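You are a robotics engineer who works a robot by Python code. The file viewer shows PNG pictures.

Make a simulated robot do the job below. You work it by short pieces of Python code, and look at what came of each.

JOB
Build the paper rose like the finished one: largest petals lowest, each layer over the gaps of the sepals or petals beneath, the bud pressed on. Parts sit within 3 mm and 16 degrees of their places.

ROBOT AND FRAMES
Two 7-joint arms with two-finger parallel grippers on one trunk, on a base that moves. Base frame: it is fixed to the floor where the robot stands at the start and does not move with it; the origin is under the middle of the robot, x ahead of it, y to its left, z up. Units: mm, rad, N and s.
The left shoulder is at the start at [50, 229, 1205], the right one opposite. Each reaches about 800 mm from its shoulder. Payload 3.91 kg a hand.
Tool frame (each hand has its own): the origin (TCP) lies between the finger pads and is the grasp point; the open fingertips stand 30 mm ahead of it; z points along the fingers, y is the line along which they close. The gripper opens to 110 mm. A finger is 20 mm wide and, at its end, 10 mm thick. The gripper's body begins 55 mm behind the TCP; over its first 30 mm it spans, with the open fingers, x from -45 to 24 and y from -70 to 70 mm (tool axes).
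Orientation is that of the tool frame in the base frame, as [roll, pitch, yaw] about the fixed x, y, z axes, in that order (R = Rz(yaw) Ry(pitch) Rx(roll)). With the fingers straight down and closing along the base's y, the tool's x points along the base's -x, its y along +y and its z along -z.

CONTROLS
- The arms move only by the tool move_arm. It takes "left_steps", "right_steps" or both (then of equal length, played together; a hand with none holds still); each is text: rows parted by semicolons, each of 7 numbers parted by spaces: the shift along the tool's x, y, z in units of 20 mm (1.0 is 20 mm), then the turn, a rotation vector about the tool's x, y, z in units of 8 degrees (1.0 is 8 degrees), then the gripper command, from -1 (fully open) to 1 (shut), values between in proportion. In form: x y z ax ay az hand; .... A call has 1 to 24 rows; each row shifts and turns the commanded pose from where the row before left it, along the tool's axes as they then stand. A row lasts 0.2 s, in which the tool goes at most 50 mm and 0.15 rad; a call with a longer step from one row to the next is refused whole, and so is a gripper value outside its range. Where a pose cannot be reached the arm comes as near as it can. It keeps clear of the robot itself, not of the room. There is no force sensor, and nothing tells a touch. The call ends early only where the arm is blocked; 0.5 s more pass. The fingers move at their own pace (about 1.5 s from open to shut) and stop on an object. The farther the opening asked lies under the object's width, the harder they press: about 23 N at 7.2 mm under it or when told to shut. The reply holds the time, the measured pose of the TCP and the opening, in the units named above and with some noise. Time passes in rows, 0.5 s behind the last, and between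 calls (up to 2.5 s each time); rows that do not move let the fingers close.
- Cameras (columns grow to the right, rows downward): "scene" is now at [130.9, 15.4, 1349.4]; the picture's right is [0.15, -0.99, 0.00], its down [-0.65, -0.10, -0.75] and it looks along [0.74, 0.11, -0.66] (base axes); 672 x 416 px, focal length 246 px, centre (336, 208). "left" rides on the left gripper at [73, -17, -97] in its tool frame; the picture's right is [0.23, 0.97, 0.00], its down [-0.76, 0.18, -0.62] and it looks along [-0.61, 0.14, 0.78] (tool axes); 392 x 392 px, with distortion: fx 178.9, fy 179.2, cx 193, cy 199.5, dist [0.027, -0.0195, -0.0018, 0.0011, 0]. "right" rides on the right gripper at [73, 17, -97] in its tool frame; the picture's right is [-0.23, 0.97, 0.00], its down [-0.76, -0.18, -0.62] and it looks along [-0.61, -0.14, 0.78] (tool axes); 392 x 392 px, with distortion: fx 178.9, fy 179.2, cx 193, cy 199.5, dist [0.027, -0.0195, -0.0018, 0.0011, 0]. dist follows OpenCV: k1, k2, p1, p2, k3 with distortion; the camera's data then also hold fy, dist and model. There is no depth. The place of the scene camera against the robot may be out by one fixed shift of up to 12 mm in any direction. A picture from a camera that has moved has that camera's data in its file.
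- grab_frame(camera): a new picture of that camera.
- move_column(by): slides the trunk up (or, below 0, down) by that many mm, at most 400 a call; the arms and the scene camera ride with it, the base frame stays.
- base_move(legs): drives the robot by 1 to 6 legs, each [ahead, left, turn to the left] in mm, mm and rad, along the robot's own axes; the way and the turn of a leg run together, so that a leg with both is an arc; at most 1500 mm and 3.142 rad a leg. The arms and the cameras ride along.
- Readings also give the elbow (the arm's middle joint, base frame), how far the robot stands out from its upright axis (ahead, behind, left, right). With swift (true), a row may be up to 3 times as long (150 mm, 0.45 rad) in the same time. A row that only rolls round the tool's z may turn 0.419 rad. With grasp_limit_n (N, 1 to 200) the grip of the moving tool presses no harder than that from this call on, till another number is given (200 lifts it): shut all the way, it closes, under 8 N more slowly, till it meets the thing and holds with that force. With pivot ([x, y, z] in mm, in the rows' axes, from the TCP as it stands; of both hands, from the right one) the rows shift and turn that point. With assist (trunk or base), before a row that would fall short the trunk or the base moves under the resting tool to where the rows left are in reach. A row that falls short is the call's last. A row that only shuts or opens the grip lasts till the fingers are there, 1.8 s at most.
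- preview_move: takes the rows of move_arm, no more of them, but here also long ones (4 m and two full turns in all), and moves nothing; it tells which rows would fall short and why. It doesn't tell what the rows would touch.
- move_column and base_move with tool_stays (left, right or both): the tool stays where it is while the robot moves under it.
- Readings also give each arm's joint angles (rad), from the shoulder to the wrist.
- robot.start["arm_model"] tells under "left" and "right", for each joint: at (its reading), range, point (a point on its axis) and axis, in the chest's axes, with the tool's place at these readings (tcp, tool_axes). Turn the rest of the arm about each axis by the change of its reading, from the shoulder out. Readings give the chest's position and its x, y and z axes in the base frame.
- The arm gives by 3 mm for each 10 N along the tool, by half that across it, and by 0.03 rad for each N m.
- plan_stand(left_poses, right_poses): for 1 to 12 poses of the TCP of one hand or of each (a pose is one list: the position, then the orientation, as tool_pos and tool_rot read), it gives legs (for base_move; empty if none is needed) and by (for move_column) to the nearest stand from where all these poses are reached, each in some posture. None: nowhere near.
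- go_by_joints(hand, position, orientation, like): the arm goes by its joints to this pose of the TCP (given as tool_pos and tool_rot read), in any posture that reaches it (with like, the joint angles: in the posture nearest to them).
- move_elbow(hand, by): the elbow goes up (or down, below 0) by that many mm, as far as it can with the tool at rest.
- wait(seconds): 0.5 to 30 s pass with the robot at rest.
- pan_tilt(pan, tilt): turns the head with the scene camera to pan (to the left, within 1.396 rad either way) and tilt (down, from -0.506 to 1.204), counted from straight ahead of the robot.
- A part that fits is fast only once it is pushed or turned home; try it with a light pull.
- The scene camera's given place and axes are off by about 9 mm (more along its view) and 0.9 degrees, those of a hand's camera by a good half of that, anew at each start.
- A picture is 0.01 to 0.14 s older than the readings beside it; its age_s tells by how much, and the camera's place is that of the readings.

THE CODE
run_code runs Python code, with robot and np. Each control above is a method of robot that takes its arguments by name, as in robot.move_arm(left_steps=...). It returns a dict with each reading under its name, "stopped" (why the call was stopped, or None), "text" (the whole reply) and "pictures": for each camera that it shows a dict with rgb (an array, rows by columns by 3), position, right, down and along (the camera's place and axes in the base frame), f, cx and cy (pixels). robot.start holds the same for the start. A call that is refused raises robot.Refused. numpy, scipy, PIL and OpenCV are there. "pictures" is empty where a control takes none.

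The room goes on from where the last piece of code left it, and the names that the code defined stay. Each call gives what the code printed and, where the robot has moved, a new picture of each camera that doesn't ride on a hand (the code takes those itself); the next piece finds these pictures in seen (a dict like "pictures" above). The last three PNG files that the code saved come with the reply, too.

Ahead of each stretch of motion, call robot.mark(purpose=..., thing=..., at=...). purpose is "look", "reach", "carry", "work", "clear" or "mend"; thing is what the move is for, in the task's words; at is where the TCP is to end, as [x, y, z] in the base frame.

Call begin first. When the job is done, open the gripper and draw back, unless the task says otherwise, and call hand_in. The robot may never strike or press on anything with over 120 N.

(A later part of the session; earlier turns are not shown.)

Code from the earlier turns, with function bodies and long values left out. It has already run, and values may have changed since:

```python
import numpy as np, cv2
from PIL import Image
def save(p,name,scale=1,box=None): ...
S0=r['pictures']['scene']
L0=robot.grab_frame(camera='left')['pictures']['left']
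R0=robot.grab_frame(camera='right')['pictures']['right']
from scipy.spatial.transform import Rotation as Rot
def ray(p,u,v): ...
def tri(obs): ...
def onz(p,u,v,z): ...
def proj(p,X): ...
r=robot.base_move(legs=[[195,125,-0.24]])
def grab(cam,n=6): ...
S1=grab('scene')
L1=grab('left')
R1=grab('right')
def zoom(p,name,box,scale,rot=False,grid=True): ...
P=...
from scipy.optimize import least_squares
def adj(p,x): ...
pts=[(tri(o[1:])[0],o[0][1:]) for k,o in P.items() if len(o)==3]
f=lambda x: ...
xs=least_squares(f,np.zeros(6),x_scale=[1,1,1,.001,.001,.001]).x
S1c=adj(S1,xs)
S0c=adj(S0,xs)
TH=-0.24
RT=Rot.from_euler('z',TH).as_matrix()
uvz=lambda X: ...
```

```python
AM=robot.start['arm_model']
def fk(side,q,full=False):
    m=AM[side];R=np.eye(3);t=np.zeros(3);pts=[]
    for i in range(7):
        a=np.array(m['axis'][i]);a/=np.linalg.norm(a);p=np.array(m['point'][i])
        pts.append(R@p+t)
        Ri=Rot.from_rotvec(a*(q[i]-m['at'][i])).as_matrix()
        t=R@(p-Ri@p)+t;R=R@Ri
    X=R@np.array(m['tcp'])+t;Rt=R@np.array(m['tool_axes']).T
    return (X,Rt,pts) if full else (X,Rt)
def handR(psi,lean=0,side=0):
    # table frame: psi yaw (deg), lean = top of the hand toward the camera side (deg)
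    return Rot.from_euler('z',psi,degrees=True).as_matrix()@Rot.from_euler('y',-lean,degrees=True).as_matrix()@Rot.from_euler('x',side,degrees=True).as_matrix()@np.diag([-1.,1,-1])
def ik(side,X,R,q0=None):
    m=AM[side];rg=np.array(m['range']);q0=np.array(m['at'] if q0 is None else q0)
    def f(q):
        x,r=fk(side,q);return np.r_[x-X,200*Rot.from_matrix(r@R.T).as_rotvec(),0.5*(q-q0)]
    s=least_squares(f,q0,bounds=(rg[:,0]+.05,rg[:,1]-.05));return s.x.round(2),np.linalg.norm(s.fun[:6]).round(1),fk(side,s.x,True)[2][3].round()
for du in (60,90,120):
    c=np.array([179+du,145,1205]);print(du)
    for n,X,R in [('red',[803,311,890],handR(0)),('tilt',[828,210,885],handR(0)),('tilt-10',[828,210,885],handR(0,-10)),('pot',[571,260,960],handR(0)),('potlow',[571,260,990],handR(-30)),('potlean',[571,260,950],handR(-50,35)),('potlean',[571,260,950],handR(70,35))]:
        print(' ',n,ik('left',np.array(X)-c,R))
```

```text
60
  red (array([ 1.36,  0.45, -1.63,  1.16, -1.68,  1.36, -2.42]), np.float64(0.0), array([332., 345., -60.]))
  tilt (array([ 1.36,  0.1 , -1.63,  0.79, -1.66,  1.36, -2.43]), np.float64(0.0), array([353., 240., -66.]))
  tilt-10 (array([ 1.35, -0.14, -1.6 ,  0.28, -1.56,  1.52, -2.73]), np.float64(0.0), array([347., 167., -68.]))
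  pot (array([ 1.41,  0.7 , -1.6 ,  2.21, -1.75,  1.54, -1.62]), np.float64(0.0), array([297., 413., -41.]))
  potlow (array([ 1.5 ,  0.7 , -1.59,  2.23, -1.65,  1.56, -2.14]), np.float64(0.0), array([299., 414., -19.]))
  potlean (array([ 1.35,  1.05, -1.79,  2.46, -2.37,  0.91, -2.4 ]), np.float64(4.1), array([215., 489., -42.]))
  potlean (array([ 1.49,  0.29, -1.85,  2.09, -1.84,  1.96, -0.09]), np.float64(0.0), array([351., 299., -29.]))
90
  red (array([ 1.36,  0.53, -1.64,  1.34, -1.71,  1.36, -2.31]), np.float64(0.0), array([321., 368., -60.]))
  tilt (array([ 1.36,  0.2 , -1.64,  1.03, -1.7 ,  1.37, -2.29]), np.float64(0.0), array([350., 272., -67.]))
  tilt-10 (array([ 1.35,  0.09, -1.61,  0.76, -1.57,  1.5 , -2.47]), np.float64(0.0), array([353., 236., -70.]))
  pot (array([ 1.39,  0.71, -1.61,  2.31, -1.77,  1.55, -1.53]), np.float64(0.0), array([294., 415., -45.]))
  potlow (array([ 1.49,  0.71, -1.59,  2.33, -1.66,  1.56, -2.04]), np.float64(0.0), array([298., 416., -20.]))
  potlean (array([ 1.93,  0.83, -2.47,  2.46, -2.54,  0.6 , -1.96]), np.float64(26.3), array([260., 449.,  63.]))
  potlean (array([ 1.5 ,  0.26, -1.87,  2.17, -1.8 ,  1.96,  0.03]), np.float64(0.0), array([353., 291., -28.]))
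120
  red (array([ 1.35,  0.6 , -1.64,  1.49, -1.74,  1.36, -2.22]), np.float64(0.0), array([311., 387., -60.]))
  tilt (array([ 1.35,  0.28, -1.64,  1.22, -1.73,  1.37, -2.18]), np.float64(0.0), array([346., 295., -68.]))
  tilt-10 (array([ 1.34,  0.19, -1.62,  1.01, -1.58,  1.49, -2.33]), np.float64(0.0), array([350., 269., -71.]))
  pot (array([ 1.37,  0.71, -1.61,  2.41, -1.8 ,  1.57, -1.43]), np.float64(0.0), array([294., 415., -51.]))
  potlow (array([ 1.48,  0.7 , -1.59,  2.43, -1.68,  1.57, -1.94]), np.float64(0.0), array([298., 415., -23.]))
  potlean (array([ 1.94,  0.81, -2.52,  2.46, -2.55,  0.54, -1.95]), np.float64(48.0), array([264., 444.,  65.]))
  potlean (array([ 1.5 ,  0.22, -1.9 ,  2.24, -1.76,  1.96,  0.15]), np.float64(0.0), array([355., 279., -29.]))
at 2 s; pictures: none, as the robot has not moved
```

```python
import pickle
def state(side='left',n=6):
    rs=[robot.grab_frame(camera=side) for i in range(n)]
    X=np.mean([r[side+'_tool_pos'] for r in rs],0)
    R=Rot.from_euler('xyz',[r[side+'_tool_rot'] for r in rs]).mean().as_matrix()
    return RT.T@X,RT.T@R,np.mean([r[side+'_grip_width'] for r in rs]),rs
def shot(side='left',n=8):
    X,R,w,rs=state(side,n)
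    ps=[r['pictures'][side] for r in rs]
    p=dict(ps[-1]);p['rgb']=np.mean([q['rgb'].astype(float) for q in ps],0).round().astype(np.uint8)
    for k in ('position','right','down','along'): p[k]=RT.T@np.mean([q[k] for q in ps],0)
    p['X'],p['R'],p['w'],p['q']=X,R,w,rs[-1][side+'_joint angles']
    return p
def totab(p):
    q=dict(p)
    for k in ('position','right','down','along'): q[k]=RT.T@np.array(p[k])
    return q
def gcmd(w): return float(np.clip(1-2*w/110,-1,1))
GW={'left':110,'right':110}
from scipy.interpolate import CubicSpline,PchipInterpolator
def plan(side,wps,vmax=40,wmax=0.12,nmin=2,w=None,wspan=(0,1),start=None,ease=True):
    """wps: [(X,R)] in the table frame; smooth path through them"""
    X0,R0=start if start is not None else state(side)[:2]
    Xs=[X0]+[np.array(a,float) for a,b in wps];Rs=[R0]
    for a,b in wps: Rs.append(Rs[-1] if b is None else b)
    rv=[np.zeros(3)]+[Rot.from_matrix(r@R0.T).as_rotvec() for r in Rs[1:]]
    d=[max(np.linalg.norm(Xs[i+1]-Xs[i])/vmax,np.linalg.norm(rv[i+1]-rv[i])/wmax,1e-3) for i in range(len(wps))]
    s=np.r_[0,np.cumsum(d)]
    fx=PchipInterpolator(s,np.c_[np.array(Xs),np.array(rv)])
    ss=np.linspace(0,s[-1],400);Y=fx(ss)
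    dl=np.maximum(np.linalg.norm(np.diff(Y[:,:3],axis=0),axis=1)/vmax,np.linalg.norm(np.diff(Y[:,3:],axis=0),axis=1)/wmax)+1e-9
    L=np.r_[0,np.cumsum(dl)]
    for n in range(nmin,200):
        v=np.minimum(1,np.minimum(np.arange(n)+.8,n-np.arange(n)-.4)/2) if ease else np.ones(n)
        if v.sum()/v.max()>=L[-1]: break
    t=np.cumsum(v)/v.sum()
    Y=fx(np.interp(t*L[-1],L,ss))
    rows=[];X,R=X0,R0;w0=GW[side];w=w0 if w is None else w
    for i,y in enumerate(Y):
        Rn=Rot.from_rotvec(y[3:]).as_matrix()@R0
        a=np.clip(((i+1)/n-wspan[0])/(wspan[1]-wspan[0]),0,1)
        rows.append(np.r_[R.T@(y[:3]-X)/20,Rot.from_matrix(R.T@Rn).as_rotvec()/np.radians(8),gcmd(w0+(w-w0)*a)])
        X,R=y[:3],Rn
    return rows,w
txt=lambda rows:'; '.join(' '.join('%.4f'%v for v in r) for r in rows)
def go(side,wps,purpose,thing,preview=False,extra={},**kw):
    rows,w=plan(side,wps,**kw)
    if preview:
        print(len(rows),robot.preview_move(**{side+'_steps':txt(rows[:24])})['text']);return
    robot.mark(purpose=purpose,thing=thing,at=[float(v) for v in (RT@np.array(wps[-1][0],float)).round(1)])
    for i in range(0,len(rows),24):
        r=robot.move_arm(**{side+'_steps':txt(rows[i:i+24])},**extra)
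        if r['stopped']: print('STOPPED',r['stopped'],r['text']);break
    GW[side]=w
    X,R,ww,_=state(side)
    Rw=[b for a,b in wps if b is not None]
    print(len(rows),'rows; at',X.round(2),'err',(X-wps[-1][0]).round(2),'rot err',np.degrees(Rot.from_matrix(R@Rw[-1].T).as_rotvec()).round(2) if Rw else '','w',round(ww,1),'q',r[side+'_joint angles'])
    return r
L1s=shot('left');R1s=shot('right')
X,R,w,rs=state('left',10);print(np.std([r['left_tool_pos'] for r in rs],0),np.std([r['pictures']['left']['position'] for r in rs],0),X,R)
robot.mark(purpose='reach',thing='largest petal layer',at=[796,238,1094])
r=robot.base_move(legs=[[70,0,0]]);print(r['text'])
L2=shot('left');R2=shot('right');S2=totab(adj(grab('scene'),xs))
go('left',[([780,300,985],handR(18))],'reach','largest petal layer',w=90,preview=True)
save(L2,'l.png',2.5);save(R2,'r.png',2.5)
```

```text
Traceback (most recent call last):
  File "code9", line 60, in <module>
    L1s=shot('left');R1s=shot('right')
  File "code9", line 9, in shot
    X,R,w,rs=state(side,n)
             ~~~~~^^^^^^^^
  File "code9", line 5, in state
    X=np.mean([r[side+'_tool_pos'] for r in rs],0)
               ~^^^^^^^^^^^^^^^^^^
KeyError: 'left_tool_pos'
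at 2 s; pictures: none, as the robot has not moved
```

```python
r=robot.grab_frame(camera='left');print(r.keys(),r['text'])
ps=[robot.grab_frame(camera='left')['pictures']['left'] for i in range(8)]
print(np.array([np.r_[p['position'],p['right'],p['along']] for p in ps]))
print(robot.preview_move(left_steps='0 0 0 0 0 0 -1'))
```

```text
dict_keys(['stopped', 'text', 'taken', 'pictures']) taken
[[ 6.5470e+02  2.5450e+02  1.1911e+03  1.1800e-02  1.0000e+00  1.0000e-03
   6.2300e-01 -6.6000e-03 -7.8220e-01]
 [ 6.5470e+02  2.5450e+02  1.1911e+03  1.1800e-02  1.0000e+00  1.0000e-03
   6.2300e-01 -6.6000e-03 -7.8220e-01]
 [ 6.5470e+02  2.5450e+02  1.1911e+03  1.1800e-02  1.0000e+00  1.0000e-03
   6.2300e-01 -6.6000e-03 -7.8220e-01]
 [ 6.5470e+02  2.5450e+02  1.1911e+03  1.1800e-02  1.0000e+00  1.0000e-03
   6.2300e-01 -6.6000e-03 -7.8220e-01]
 [ 6.5470e+02  2.5450e+02  1.1911e+03  1.1800e-02  1.0000e+00  1.0000e-03
   6.2300e-01 -6.6000e-03 -7.8220e-01]
 [ 6.5470e+02  2.5450e+02  1.1911e+03  1.1800e-02  1.0000e+00  1.0000e-03
   6.2300e-01 -6.6000e-03 -7.8220e-01]
 [ 6.5470e+02  2.5450e+02  1.1911e+03  1.1800e-02  1.0000e+00  1.0000e-03
   6.2300e-01 -6.6000e-03 -7.8220e-01]
 [ 6.5470e+02  2.5450e+02  1.1911e+03  1.1800e-02  1.0000e+00  1.0000e-03
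   6.2300e-01 -6.6000e-03 -7.8220e-01]]
{'stopped': None, 'text': 'every row is in reach', 'every row is in reach': '', 'pictures': {}}
at 2 s; pictures: scene
```

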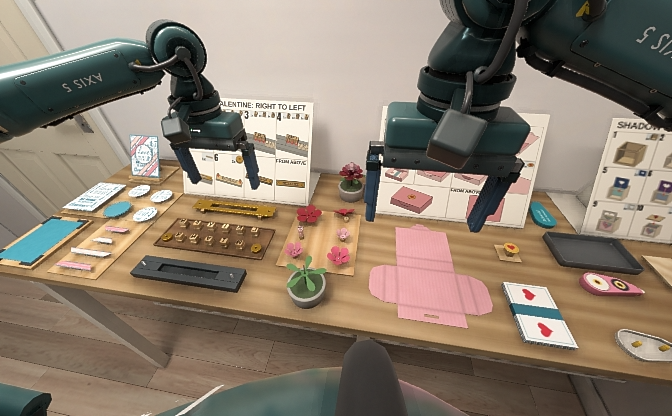

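```python
PAIRS={'left':[],'right':[]}
def camR(p):
    u,_,vt=np.linalg.svd(np.stack([p['right'],p['down'],p['along']],1));return u@vt
def logpair(r):
    for s in PAIRS:
        if s+'_tool_pos' in r:
            p=robot.grab_frame(camera=s)['pictures'][s]
            Rt=Rot.from_euler('xyz',r[s+'_tool_rot']).as_matrix()
            PAIRS[s].append((Rt.T@(p['position']-np.array(r[s+'_tool_pos'])),Rt.T@camR(p)))
            LASTW[s]=r[s+'_grip_width']
LASTW={}
for s,p in (('left',L0),('right',R0)):
    Rt=Rot.from_euler('xyz',robot.start[s+'_tool_rot']).as_matrix()
    PAIRS[s].append((Rt.T@(p['position']-np.array(robot.start[s+'_tool_pos'])),Rt.T@camR(p)))
MOUNT={}
def setmount():
    for s in PAIRS: MOUNT[s]=(np.mean([a for a,b in PAIRS[s]],0),Rot.from_matrix([b for a,b in PAIRS[s]]).mean().as_matrix())
def toolof(p,side):
    t,Rm=MOUNT[side];R=camR(p)@Rm.T;return p['position']-R@t,R
def state(side='left'):
    return toolof(totab(robot.grab_frame(camera=side)['pictures'][side]),side)
def shot(side='left',n=8):
    p=totab(grab(side,n));p['side']=side;p['w']=LASTW.get(side);return p
def go(side,wps,purpose,thing,preview=False,extra={},**kw):
    rows,w=plan(side,wps,**kw)
    if preview:
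        print(len(rows),robot.preview_move(**{side+'_steps':txt(rows[:24])})['text']);return
    robot.mark(purpose=purpose,thing=thing,at=[float(v) for v in (RT@np.array(wps[-1][0],float)).round(1)])
    for i in range(0,len(rows),24):
        r=robot.move_arm(**{side+'_steps':txt(rows[i:i+24])},**extra)
        if r['stopped']: print('STOPPED',r['stopped'],r['text']);break
    GW[side]=w;logpair(r)
    X,R=state(side)
    Rw=[b for a,b in wps if b is not None]
    print(len(rows),'rows; at',X.round(2),'err',(X-wps[-1][0]).round(2),'rot err',np.degrees(Rot.from_matrix(R@Rw[-1].T).as_rotvec()).round(2) if Rw else '','w',LASTW[side],'q',r[side+'_joint angles'],'t',r['clock'])
    return r
a=robot.grab_frame(camera='left')['pictures']['left']['rgb'].astype(float);b=robot.grab_frame(camera='left')['pictures']['left']['rgb'].astype(float);print('frame noise',(a-b).std())
robot.mark(purpose='reach',thing='largest petal layer',at=[796,238,1094])
r=robot.base_move(legs=[[70,0,0]]);print(r['text'])
logpair(r);setmount();print(PAIRS,state('left'),state('right'))
L2=shot('left');R2=shot('right');S2=totab(adj(grab('scene'),xs))
go('left',[([780,300,985],handR(18))],'reach','largest petal layer',w=90,preview=True)
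save(L2,'l.png',2.5);save(R2,'r.png',2.5)
```

```text
frame noise 4.0220906680400095
clock: 3.4
left_tool_pos: [796.1, 237.4, 1094.0]
left_tool_rot: [-3.141, 0.0, 2.902]
left_grip_width: 109.9
left_joint angles: [1.698, 0.948, -1.489, 1.721, -1.468, 1.742, -2.354]
left_elbow: [624.3, 481.0, 1233.1]
right_tool_pos: [597.4, -59.2, 1159.7]
right_tool_rot: [3.141, -0.001, 2.901]
right_grip_width: 110.2
right_joint angles: [1.705, 0.443, -1.218, 1.97, -1.288, 1.894, -1.546]
right_elbow: [518.6, -330.8, 1249.0]
trunk travel left (down, up): [-425.0, 78.0]
robot x, y, heading: [277.2, 81.0, -0.24]
stands out: [517.0, 295.0, 533.0, 409.0]
chest position: [276.0, 82.3, 1204.2]
chest axes: [[0.9713, -0.2378, -0.0008], [0.2378, 0.9713, 0.0], [0.0008, -0.0002, 1.0]]
head pan, tilt: [0.15, 0.719]
{'left': [(array([ 73.03253849, -18.03654263, -96.04447642]), array([[ 0.22684452, -0.76326589, -0.60495185],
       [ 0.97392773,  0.1761698 ,  0.14293001],
       [-0.00251936, -0.62160227,  0.78332897]])), (array([ 73.10601454, -18.94541465, -96.68878891]), array([[ 0.22781804, -0.76205653, -0.60610954],
       [ 0.97370082,  0.17677746,  0.14372351],
       [-0.00237894, -0.62291217,  0.78228816]]))], 'right': [(array([ 73.04694089,  17.95306624, -97.21065702]), array([[-2.26273442e-01, -7.61933875e-01, -6.06841906e-01],
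       [ 9.74063517e-01, -1.77488777e-01, -1.40349558e-01],
       [-7.70545238e-04, -6.22859939e-01,  7.82332987e-01]])), (array([ 73.22898774,  15.68387573, -99.51754316]), array([[-0.22767949, -0.76134076, -0.60706037],
       [ 0.97373477, -0.17905722, -0.1406382 ],
       [-0.00162495, -0.62313622,  0.78211163]]))]} (array([ 716.88578425,  419.42462432, 1094.38537181]), array([[-9.99999245e-01, -9.05155563e-04,  8.30747137e-04],
       [-9.05546484e-04,  9.99999479e-01, -4.70309825e-04],
       [-8.30321001e-04, -4.71061750e-04, -9.99999544e-01]])) (array([ 594.27310328,   83.3492443 , 1160.86621451]), array([[-9.99998868e-01,  1.31576826e-03, -7.29934624e-04],
       [ 1.31506079e-03,  9.99998666e-01,  9.68865476e-04],
       [ 7.31208453e-04,  9.67904471e-04, -9.99999264e-01]]))
6 every row is in reach
at 3 s; pictures: scene, l.png, r.png
```

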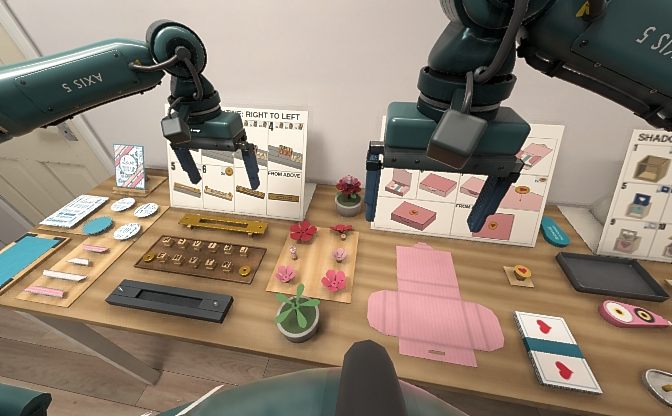

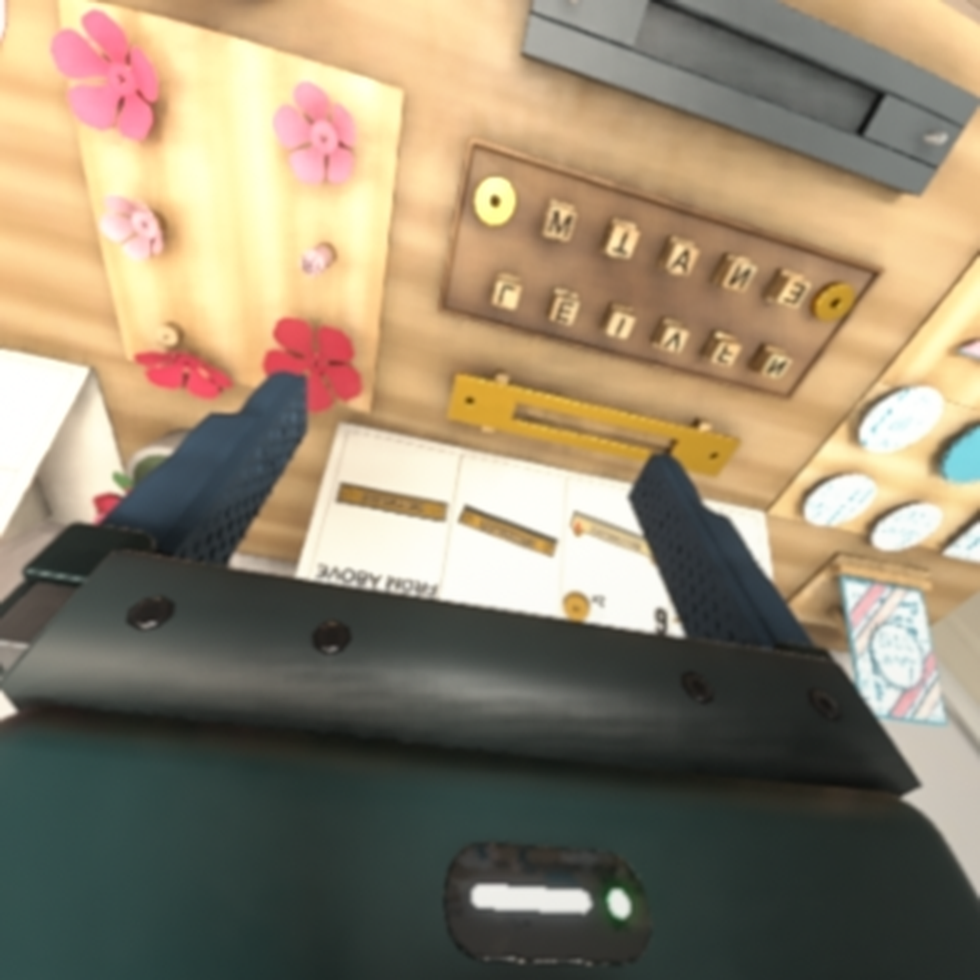

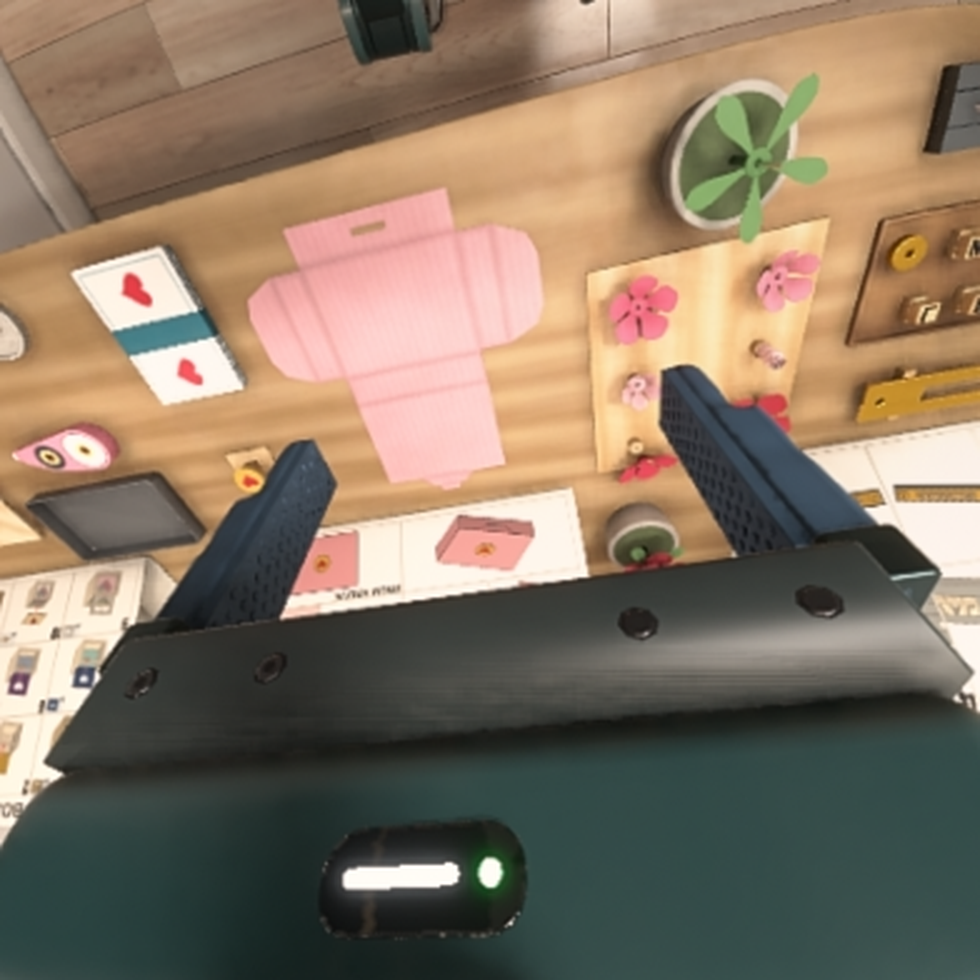

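```python
MOUNT['left']=(np.array([73.1,-17.4,-96.8]),MOUNT['left'][1]);MOUNT['right']=(np.array([73.1,17.1,-97.2]),MOUNT['right'][1])
r=go('left',[([785,304,965],handR(18))],'reach','largest petal layer',w=92)
L3=shot('left',12);save(L3,'l.png',2.5)
zoom(L3,'z.png',(70,90,270,240),6)
```

```text
7 rows; at [782.67 304.27 965.55] err [-2.33  0.27  0.55] rot err [-0.06 -0.09 -0.1 ] w 92.1 q [1.475, 0.543, -1.58, 1.398, -1.639, 1.499, -1.972] t 5.5
at 5 s; pictures: scene, l.png, z.png
```

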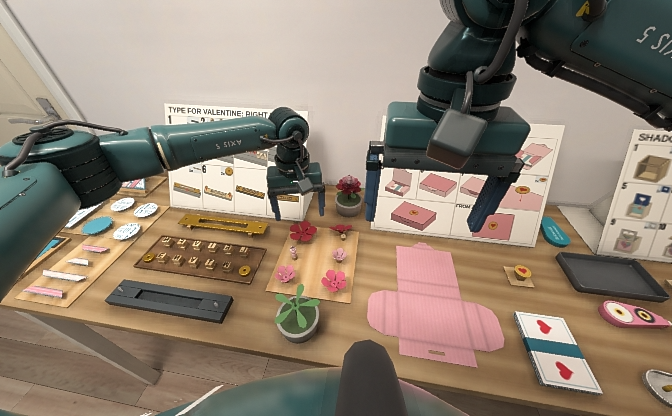

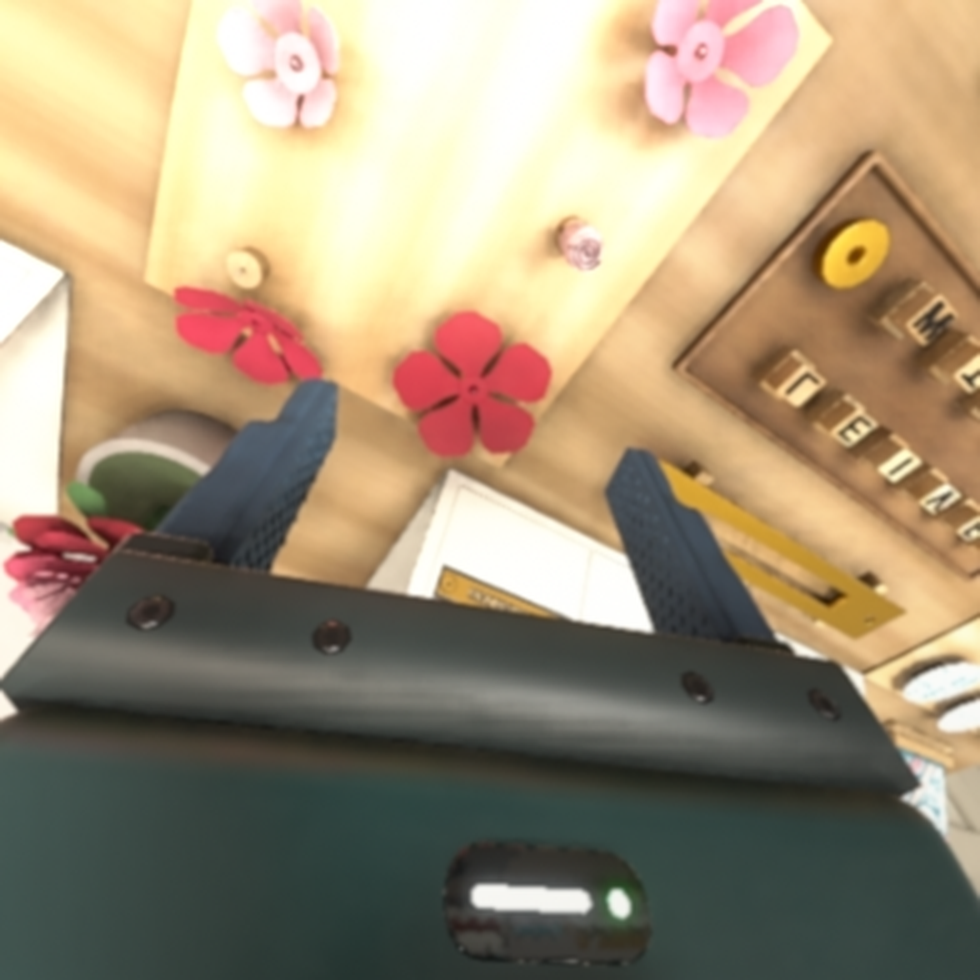

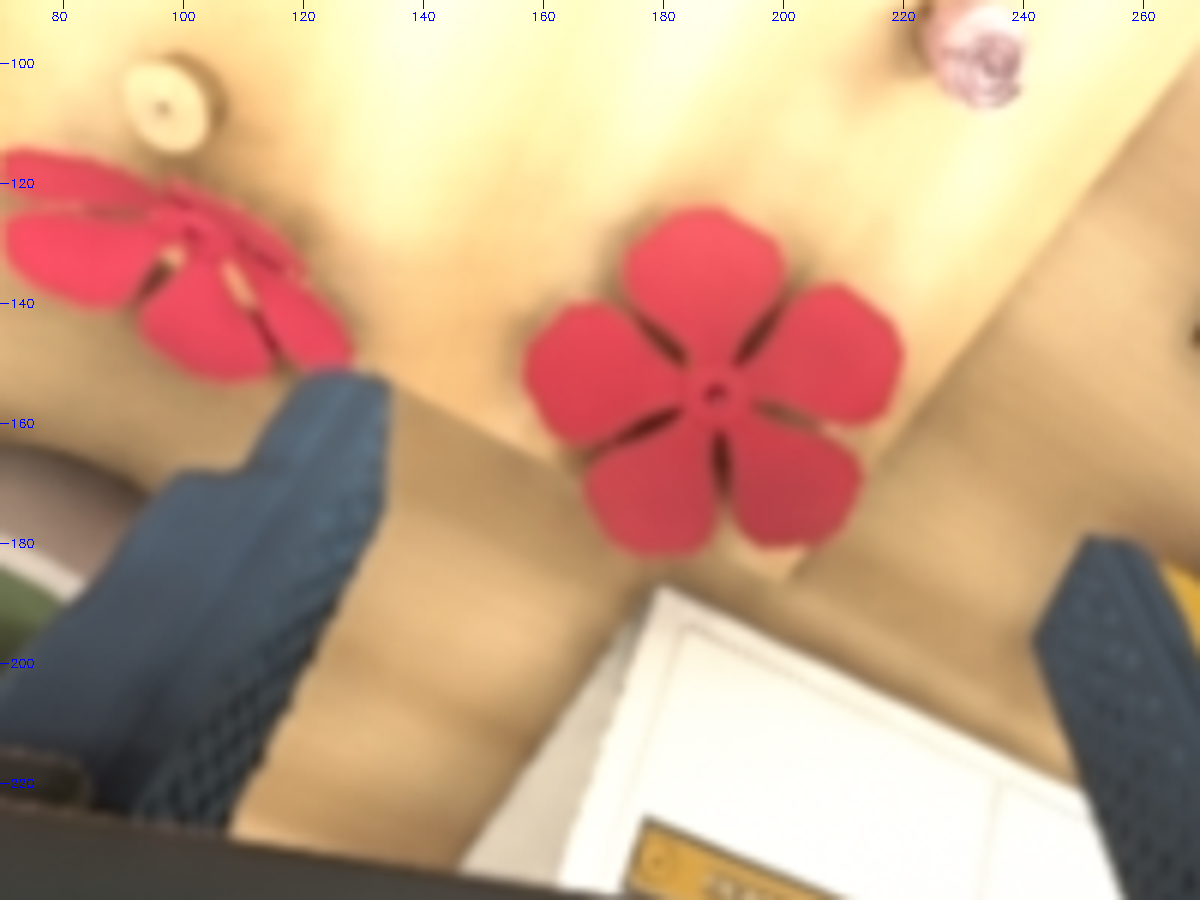

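```python
S3=totab(adj(grab('scene'),xs))
zoom(L2,'a.png',(10,0,210,180),6)
zoom(R2,'b.png',(225,20,375,200),6)
zoom(L3,'c.png',(50,0,370,200),4)
```

```text
at 5 s; pictures: a.png, b.png, c.png
```

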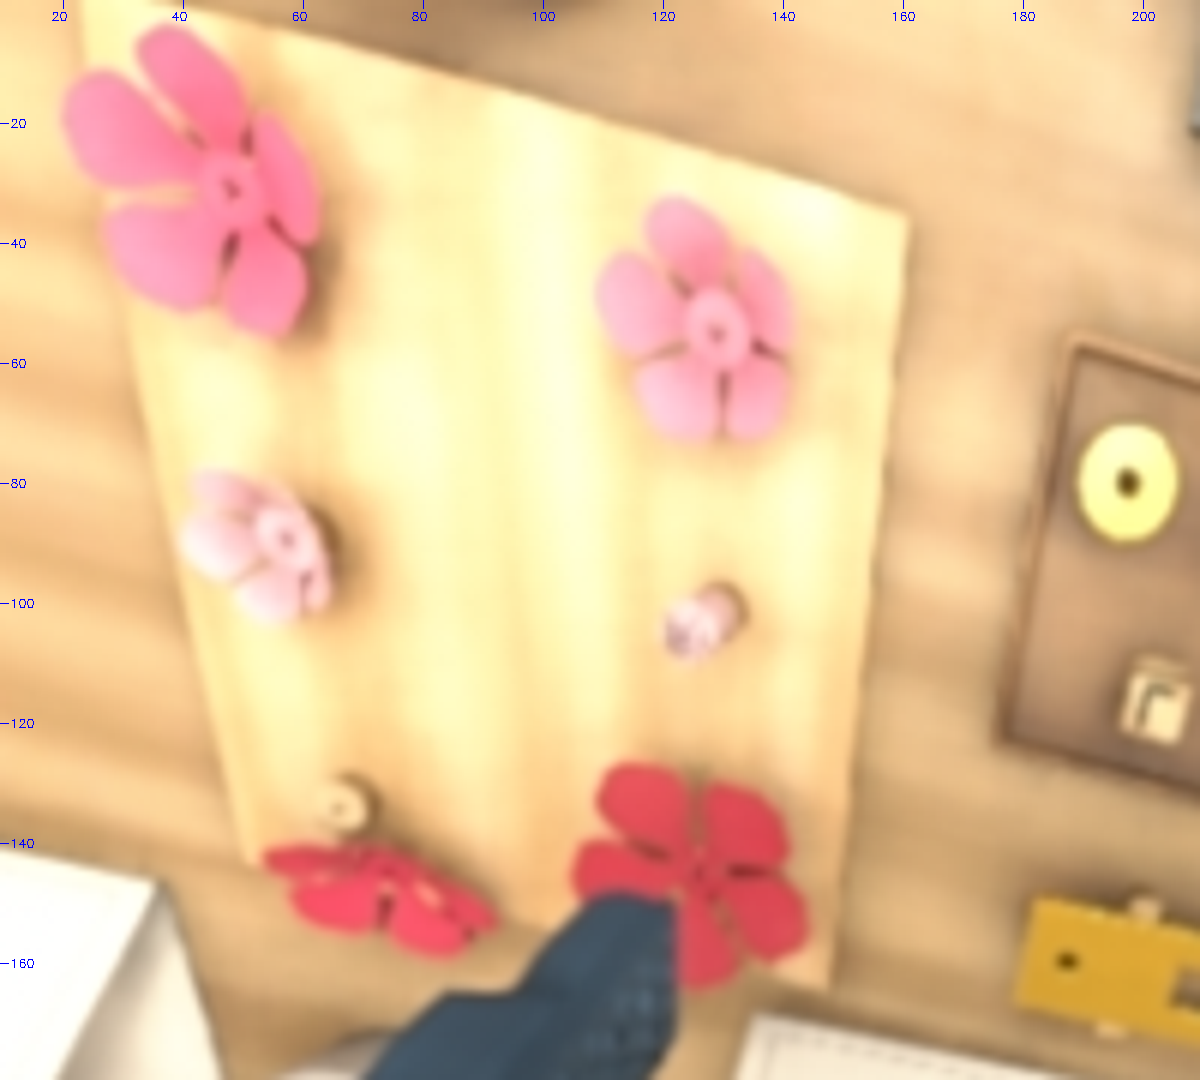

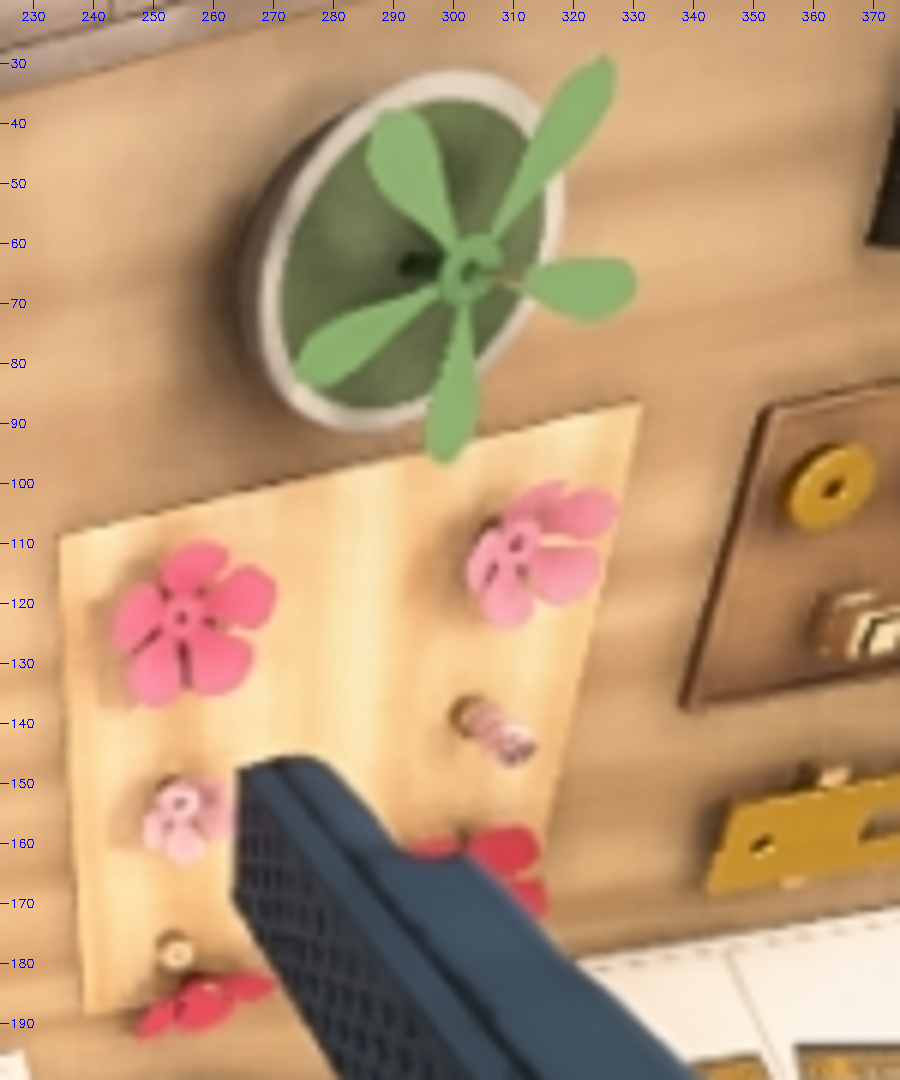

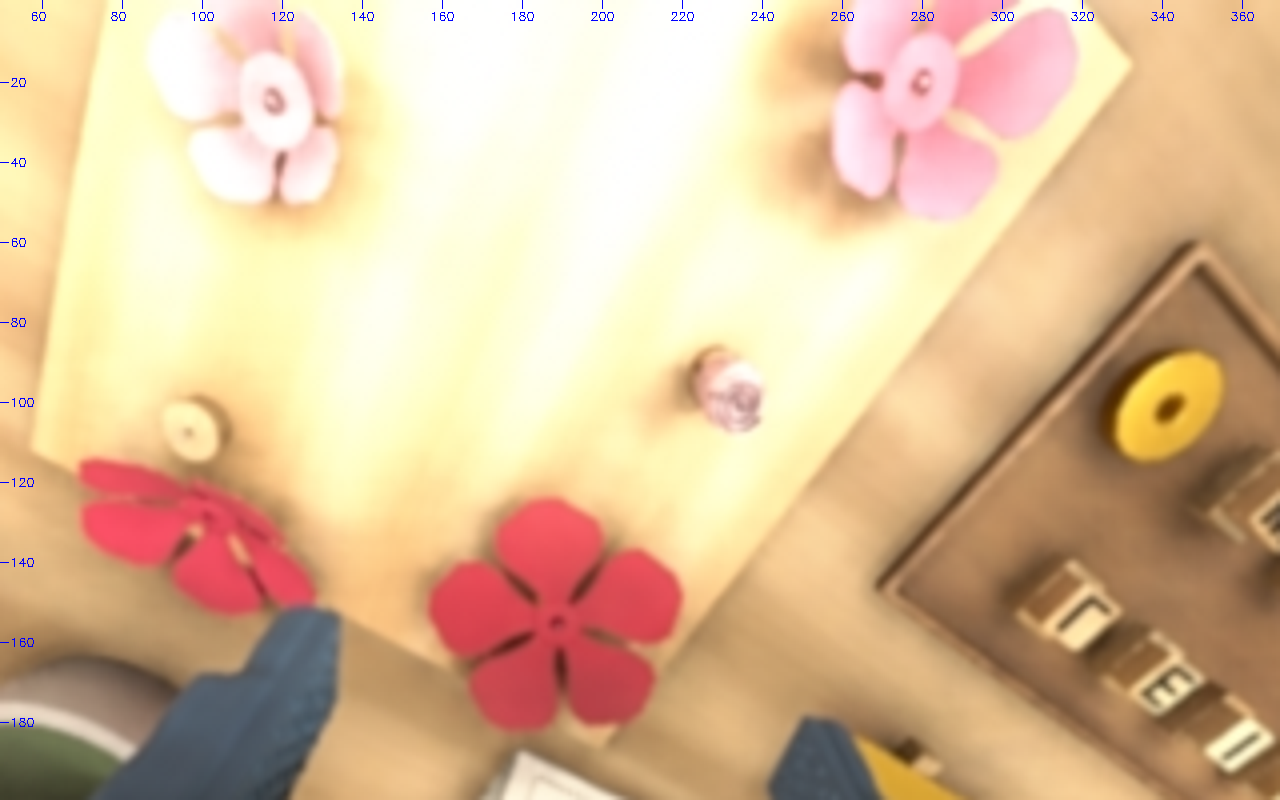

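```python
V={}
for n,p,s in (('L0',L0,'left'),('L1',L1,'left'),('R0',R0,'right'),('R1',R1,'right')):
    V[n]=totab(p);V[n]['side']=s
V.update(L2=L2,R2=R2,L3=L3)
def blob(p,u,v,r=3,dark=True):
    g=p['rgb'].astype(float).sum(2)
    for it in range(4):
        yy,xx=np.mgrid[int(round(v))-r-1:int(round(v))+r+2,int(round(u))-r-1:int(round(u))+r+2]
        m=np.clip(r+.5-np.hypot(xx-u,yy-v),0,1);a=g[yy,xx]*(1 if dark else -1)
        w=np.clip(np.percentile(a[m>0],60)-a,0,None)*m
        u,v=(w*xx).sum()/w.sum(),(w*yy).sum()/w.sum()
    return (round(u,2),round(v,2))
OB={
'matNL':dict(L0=(139,199),L1=(155.7,89.5),R1=(323.5,122),L2=(161.2,35.3),R2=(331.5,86.5),L3=(332.8,15.5)),
'matNR':dict(L0=(54,167.5),R0=(237,204),L1=(32,55.5),R1=(235.6,140.3),R2=(234.2,109)),
'matFR':dict(L1=(58,172.5),R1=(240.6,206.3),L2=(50.5,143.2),R2=(238.5,188.5),L3=(57,111.8)),
'matFL':dict(L1=(145.5,189.7),L2=(148.2,164.8),L3=(200.5,187)),
'stemtop':dict(L1=(50.5,10.5),R1=(304.3,116.5),R2=(311.5,66.8)),
'sepalhub':dict(L1=(65,15.5),R1=(296.7,112.3),R2=(302.8,64.3)),
'pinkR':dict(L1=(57.3,86.3),R1=(254.8,151.8),L2=(48.2,31),R2=(254.7,122.3)),
'pinkL':dict(L1=(128.5,105.5),R1=(305.3,142.2),L2=(129,54.7),R2=(310.5,110),L3=(280,19.8)),
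'light':dict(L1=(65,131.5),R1=(255.3,177.5),L2=(57,89.2),R2=(254.7,153.3),L3=(118,24.5)),
'red':dict(L1=(128.5,175),L2=(126.2,144.8),L3=(188.8,155)),
'peg':dict(L1=(73.3,166),R1=(254.2,198.2),L2=(66,134.2),R2=(253.8,178.2),L3=(97,107)),
'board':dict(L1=(134,193),L2=(135.3,168.2),L3=(179.8,187)),
'nut':{k:blob(V[k],*uv) for k,uv in dict(L0=(157.5,220),L1=(188.4,124),R1=(352,134),L2=(197.5,79.8),R2=(363.3,100.8),L3=(342,101.5)).items()},
'nut2':{k:blob(V[k],*uv) for k,uv in dict(L1=(309,155.5),L2=(333.5,120.5)).items()},
'brass':{k:blob(V[k],*uv) for k,uv in dict(L1=(181.2,186.8),R1=(343,183),L2=(187.3,159.7),R2=(351.5,160.3)).items()},
'brass2':{k:blob(V[k],*uv) for k,uv in dict(L2=(285,181.5),L3=(348,247.5)).items()},
}
print({k:OB[k] for k in('nut','nut2','brass','brass2')})
CAL={'left':np.zeros(6),'right':np.zeros(6)}
def cal(p): return adj(p,CAL[p['side']])
def BA(extra=None,show=True):
    names=list(OB);X0=np.array([tri([(cal(V[k]),*uv) for k,uv in OB[n].items()])[0] for n in names])
    def f(x):
        C={'left':x[:6],'right':x[6:12]};X=x[12:].reshape(-1,3);out=[]
        for k in V:
            idx=[i for i,n in enumerate(names) if k in OB[n]]
            if idx: out.append(((proj(adj(V[k],C[V[k]['side']]),X[idx])-np.array([OB[names[i]][k] for i in idx]))/.35).ravel())
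        pr=np.r_[x[:3]/3,x[3:6]/.006,x[6:9]/3,x[9:12]/.006]
        return np.concatenate(out+[pr]+([extra(C)] if extra else []))
    x0=np.r_[CAL['left'],CAL['right'],X0.ravel()];sc=np.ones(len(x0));sc[3:6]=sc[9:12]=.003
    s=least_squares(f,x0,x_scale=sc,loss='soft_l1',f_scale=1.5)
    CAL['left'],CAL['right']=s.x[:6],s.x[6:12]
    sd=np.sqrt(np.diag(np.linalg.inv(s.jac.T@s.jac)))
    PT={n:s.x[12+3*i:15+3*i] for i,n in enumerate(names)}
    if show:
        np.set_printoptions(suppress=True,precision=4,linewidth=160)
        print(CAL,sd[:12],'rms',s.fun.std())
        for n in names: print(n,PT[n].round(1),{k:(proj(cal(V[k]),PT[n])[0]-uv).round(1).tolist() for k,uv in OB[n].items()})
    return PT
PT=BA()
```

```text
{'nut': {'L0': (np.float64(157.29), np.float64(218.97)), 'L1': (np.float64(188.17), np.float64(124.14)), 'R1': (np.float64(352.82), np.float64(134.17)), 'L2': (np.float64(197.57), np.float64(80.06)), 'R2': (np.float64(363.4), np.float64(100.8)), 'L3': (np.float64(341.8), np.float64(101.82))}, 'nut2': {'L1': (np.float64(309.58), np.float64(155.56)), 'L2': (np.float64(333.5), np.float64(120.77))}, 'brass': {'L1': (np.float64(181.05), np.float64(186.73)), 'R1': (np.float64(343.39), np.float64(183.28)), 'L2': (np.float64(187.41), np.float64(159.72)), 'R2': (np.float64(351.43), np.float64(160.1))}, 'brass2': {'L2': (np.float64(285.12), np.float64(181.82)), 'L3': (np.float64(347.7), np.float64(247.44))}}
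{'left': array([-7.4489, -1.2739, -1.4882, -0.0072,  0.0088, -0.0043]), 'right': array([-2.3131,  1.1607,  1.573 , -0.0153,  0.0001, -0.0092])} [1.9913 1.9192 2.0953 0.0038 0.0023 0.003  2.0502 2.2632 2.2312 0.0043 0.0038 0.004 ] rms 1.1131155512130315
matNL [634.9 347.2 845. ] {'L0': [0.2, 0.8], 'L1': [-0.4, -0.0], 'R1': [0.3, -0.0], 'L2': [0.5, -0.1], 'R2': [-0.1, 0.0], 'L3': [-0.2, -0.1]}
matNR [633.7 158.8 842.7] {'L0': [0.6, 0.2], 'R0': [0.4, -0.6], 'L1': [-0.3, -0.0], 'R1': [0.2, 0.0], 'R2': [-0.5, 0.3]}
matFR [841.8 156.8 845.9] {'L1': [0.0, 0.1], 'R1': [-0.3, -0.1], 'L2': [0.2, -0.1], 'R2': [0.4, 0.0], 'L3': [-0.1, -0.0]}
matFL [841.5 346.2 849.1] {'L1': [-0.1, 0.2], 'L2': [0.1, -0.2], 'L3': [-0.0, 0.0]}
stemtop [575.  254.4 944.4] {'L1': [-0.2, 0.7], 'R1': [-0.4, -0.2], 'R2': [0.3, -1.1]}
sepalhub [575.4 254.5 917.3] {'L1': [0.1, -0.2], 'R1': [-0.0, -0.1], 'R2': [0.1, 0.5]}
pinkR [665.1 198.  857.9] {'L1': [-0.2, 0.3], 'R1': [-0.1, 0.1], 'L2': [0.3, -0.3], 'R2': [-0.0, 0.0]}
pinkL [665.9 307.4 860. ] {'L1': [-0.6, 0.1], 'R1': [-0.2, 0.1], 'L2': [0.6, -0.6], 'R2': [0.1, 0.2], 'L3': [0.0, 0.1]}
light [736.5 197.5 859.9] {'L1': [-0.1, 0.2], 'R1': [-0.4, 0.1], 'L2': [0.2, -0.2], 'R2': [0.1, 0.3], 'L3': [0.1, -0.1]}
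red [804.1 304.5 858.1] {'L1': [-2.4, -0.2], 'L2': [0.7, 0.1], 'L3': [0.0, 0.0]}
peg [810.  196.1 855.1] {'L1': [-0.7, -0.2], 'R1': [-0.0, -0.1], 'L2': [0.7, -0.6], 'R2': [0.2, 0.2], 'L3': [-0.2, 0.3]}
board [856.4 320.3 850. ] {'L1': [-0.1, -0.0], 'L2': [0.1, 0.1], 'L3': [0.0, -0.1]}
nut [672.9 410.7 853.9] {'L0': [0.2, 1.3], 'L1': [-0.4, 0.0], 'R1': [0.2, -0.1], 'L2': [0.6, -0.1], 'R2': [-0.2, 0.2], 'L3': [-0.2, -0.2]}
nut2 [675.7 662.  853.1] {'L1': [-0.5, -0.3], 'L2': [0.4, 0.3]}
brass [806.4 423.9 859. ] {'L1': [-0.5, -0.1], 'R1': [0.1, -0.1], 'L2': [0.3, 0.1], 'R2': [-0.1, 0.0]}
brass2 [806.4 640.8 863.9] {'L2': [-0.0, 0.2], 'L3': [0.1, -0.2]}
at 5 s; pictures: none, as the robot has not moved
```

```python
def toolcam(side,c=None):
    t,Rm=MOUNT[side];p=dict(V['L2' if side=='left' else 'R2']);p['position']=t;p['right'],p['down'],p['along']=Rm.T
    return adj(p,CAL[side] if c is None else c)
def zoomx(p,box,scale,marks=[],lines=[],gamma=1):
    im=Image.fromarray((255*(p['rgb']/255.)**gamma).astype(np.uint8)).crop(box)
    im=np.array(im.resize((int(im.width*scale),int(im.height*scale)),Image.BICUBIC))
    st=10 if (box[2]-box[0])<200 else 20
    for u in range((box[0]//st+1)*st,box[2],st):
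        x=int((u+.5-box[0])*scale);cv2.line(im,(x,0),(x,8),(0,0,255),1);cv2.putText(im,str(u),(x-12,20),0,.4,(0,0,255),1)
    for v in range((box[1]//st+1)*st,box[3],st):
        y=int((v+.5-box[1])*scale);cv2.line(im,(0,y),(8,y),(0,0,255),1);cv2.putText(im,str(v),(10,y+4),0,.4,(0,0,255),1)
    T=lambda uv:((np.array(uv)+.5-box[:2])*scale-.5)
    for m in marks: cv2.drawMarker(im,tuple(int(round(a)) for a in T(m)),(0,255,255),cv2.MARKER_CROSS,9,1)
    for l in lines: cv2.polylines(im,[(T(l)*16).round().astype(np.int32)],False,(0,255,255),1,cv2.LINE_AA,4)
    return im
def finger_lines(side,w,c=None):
    tc=toolcam(side,c);return [proj(tc,[[10,s*w/2,-20],[10,s*w/2,30],[-10,s*w/2,30],[-10,s*w/2,-20]]) for s in(-1,1)]
Image.fromarray(np.vstack([zoomx(p,(70,135,300,240),5.5,lines=finger_lines('left',w),gamma=.6) for p,w in((L2,110),(L3,92))])).save('a.png')
Image.fromarray(np.vstack([zoomx(p,(70,135,300,240),5.5,lines=finger_lines('left',w,np.zeros(6)),gamma=.6) for p,w in((L2,110),(L3,92))])).save('b.png')
```

```text
at 5 s; pictures: a.png, b.png
```

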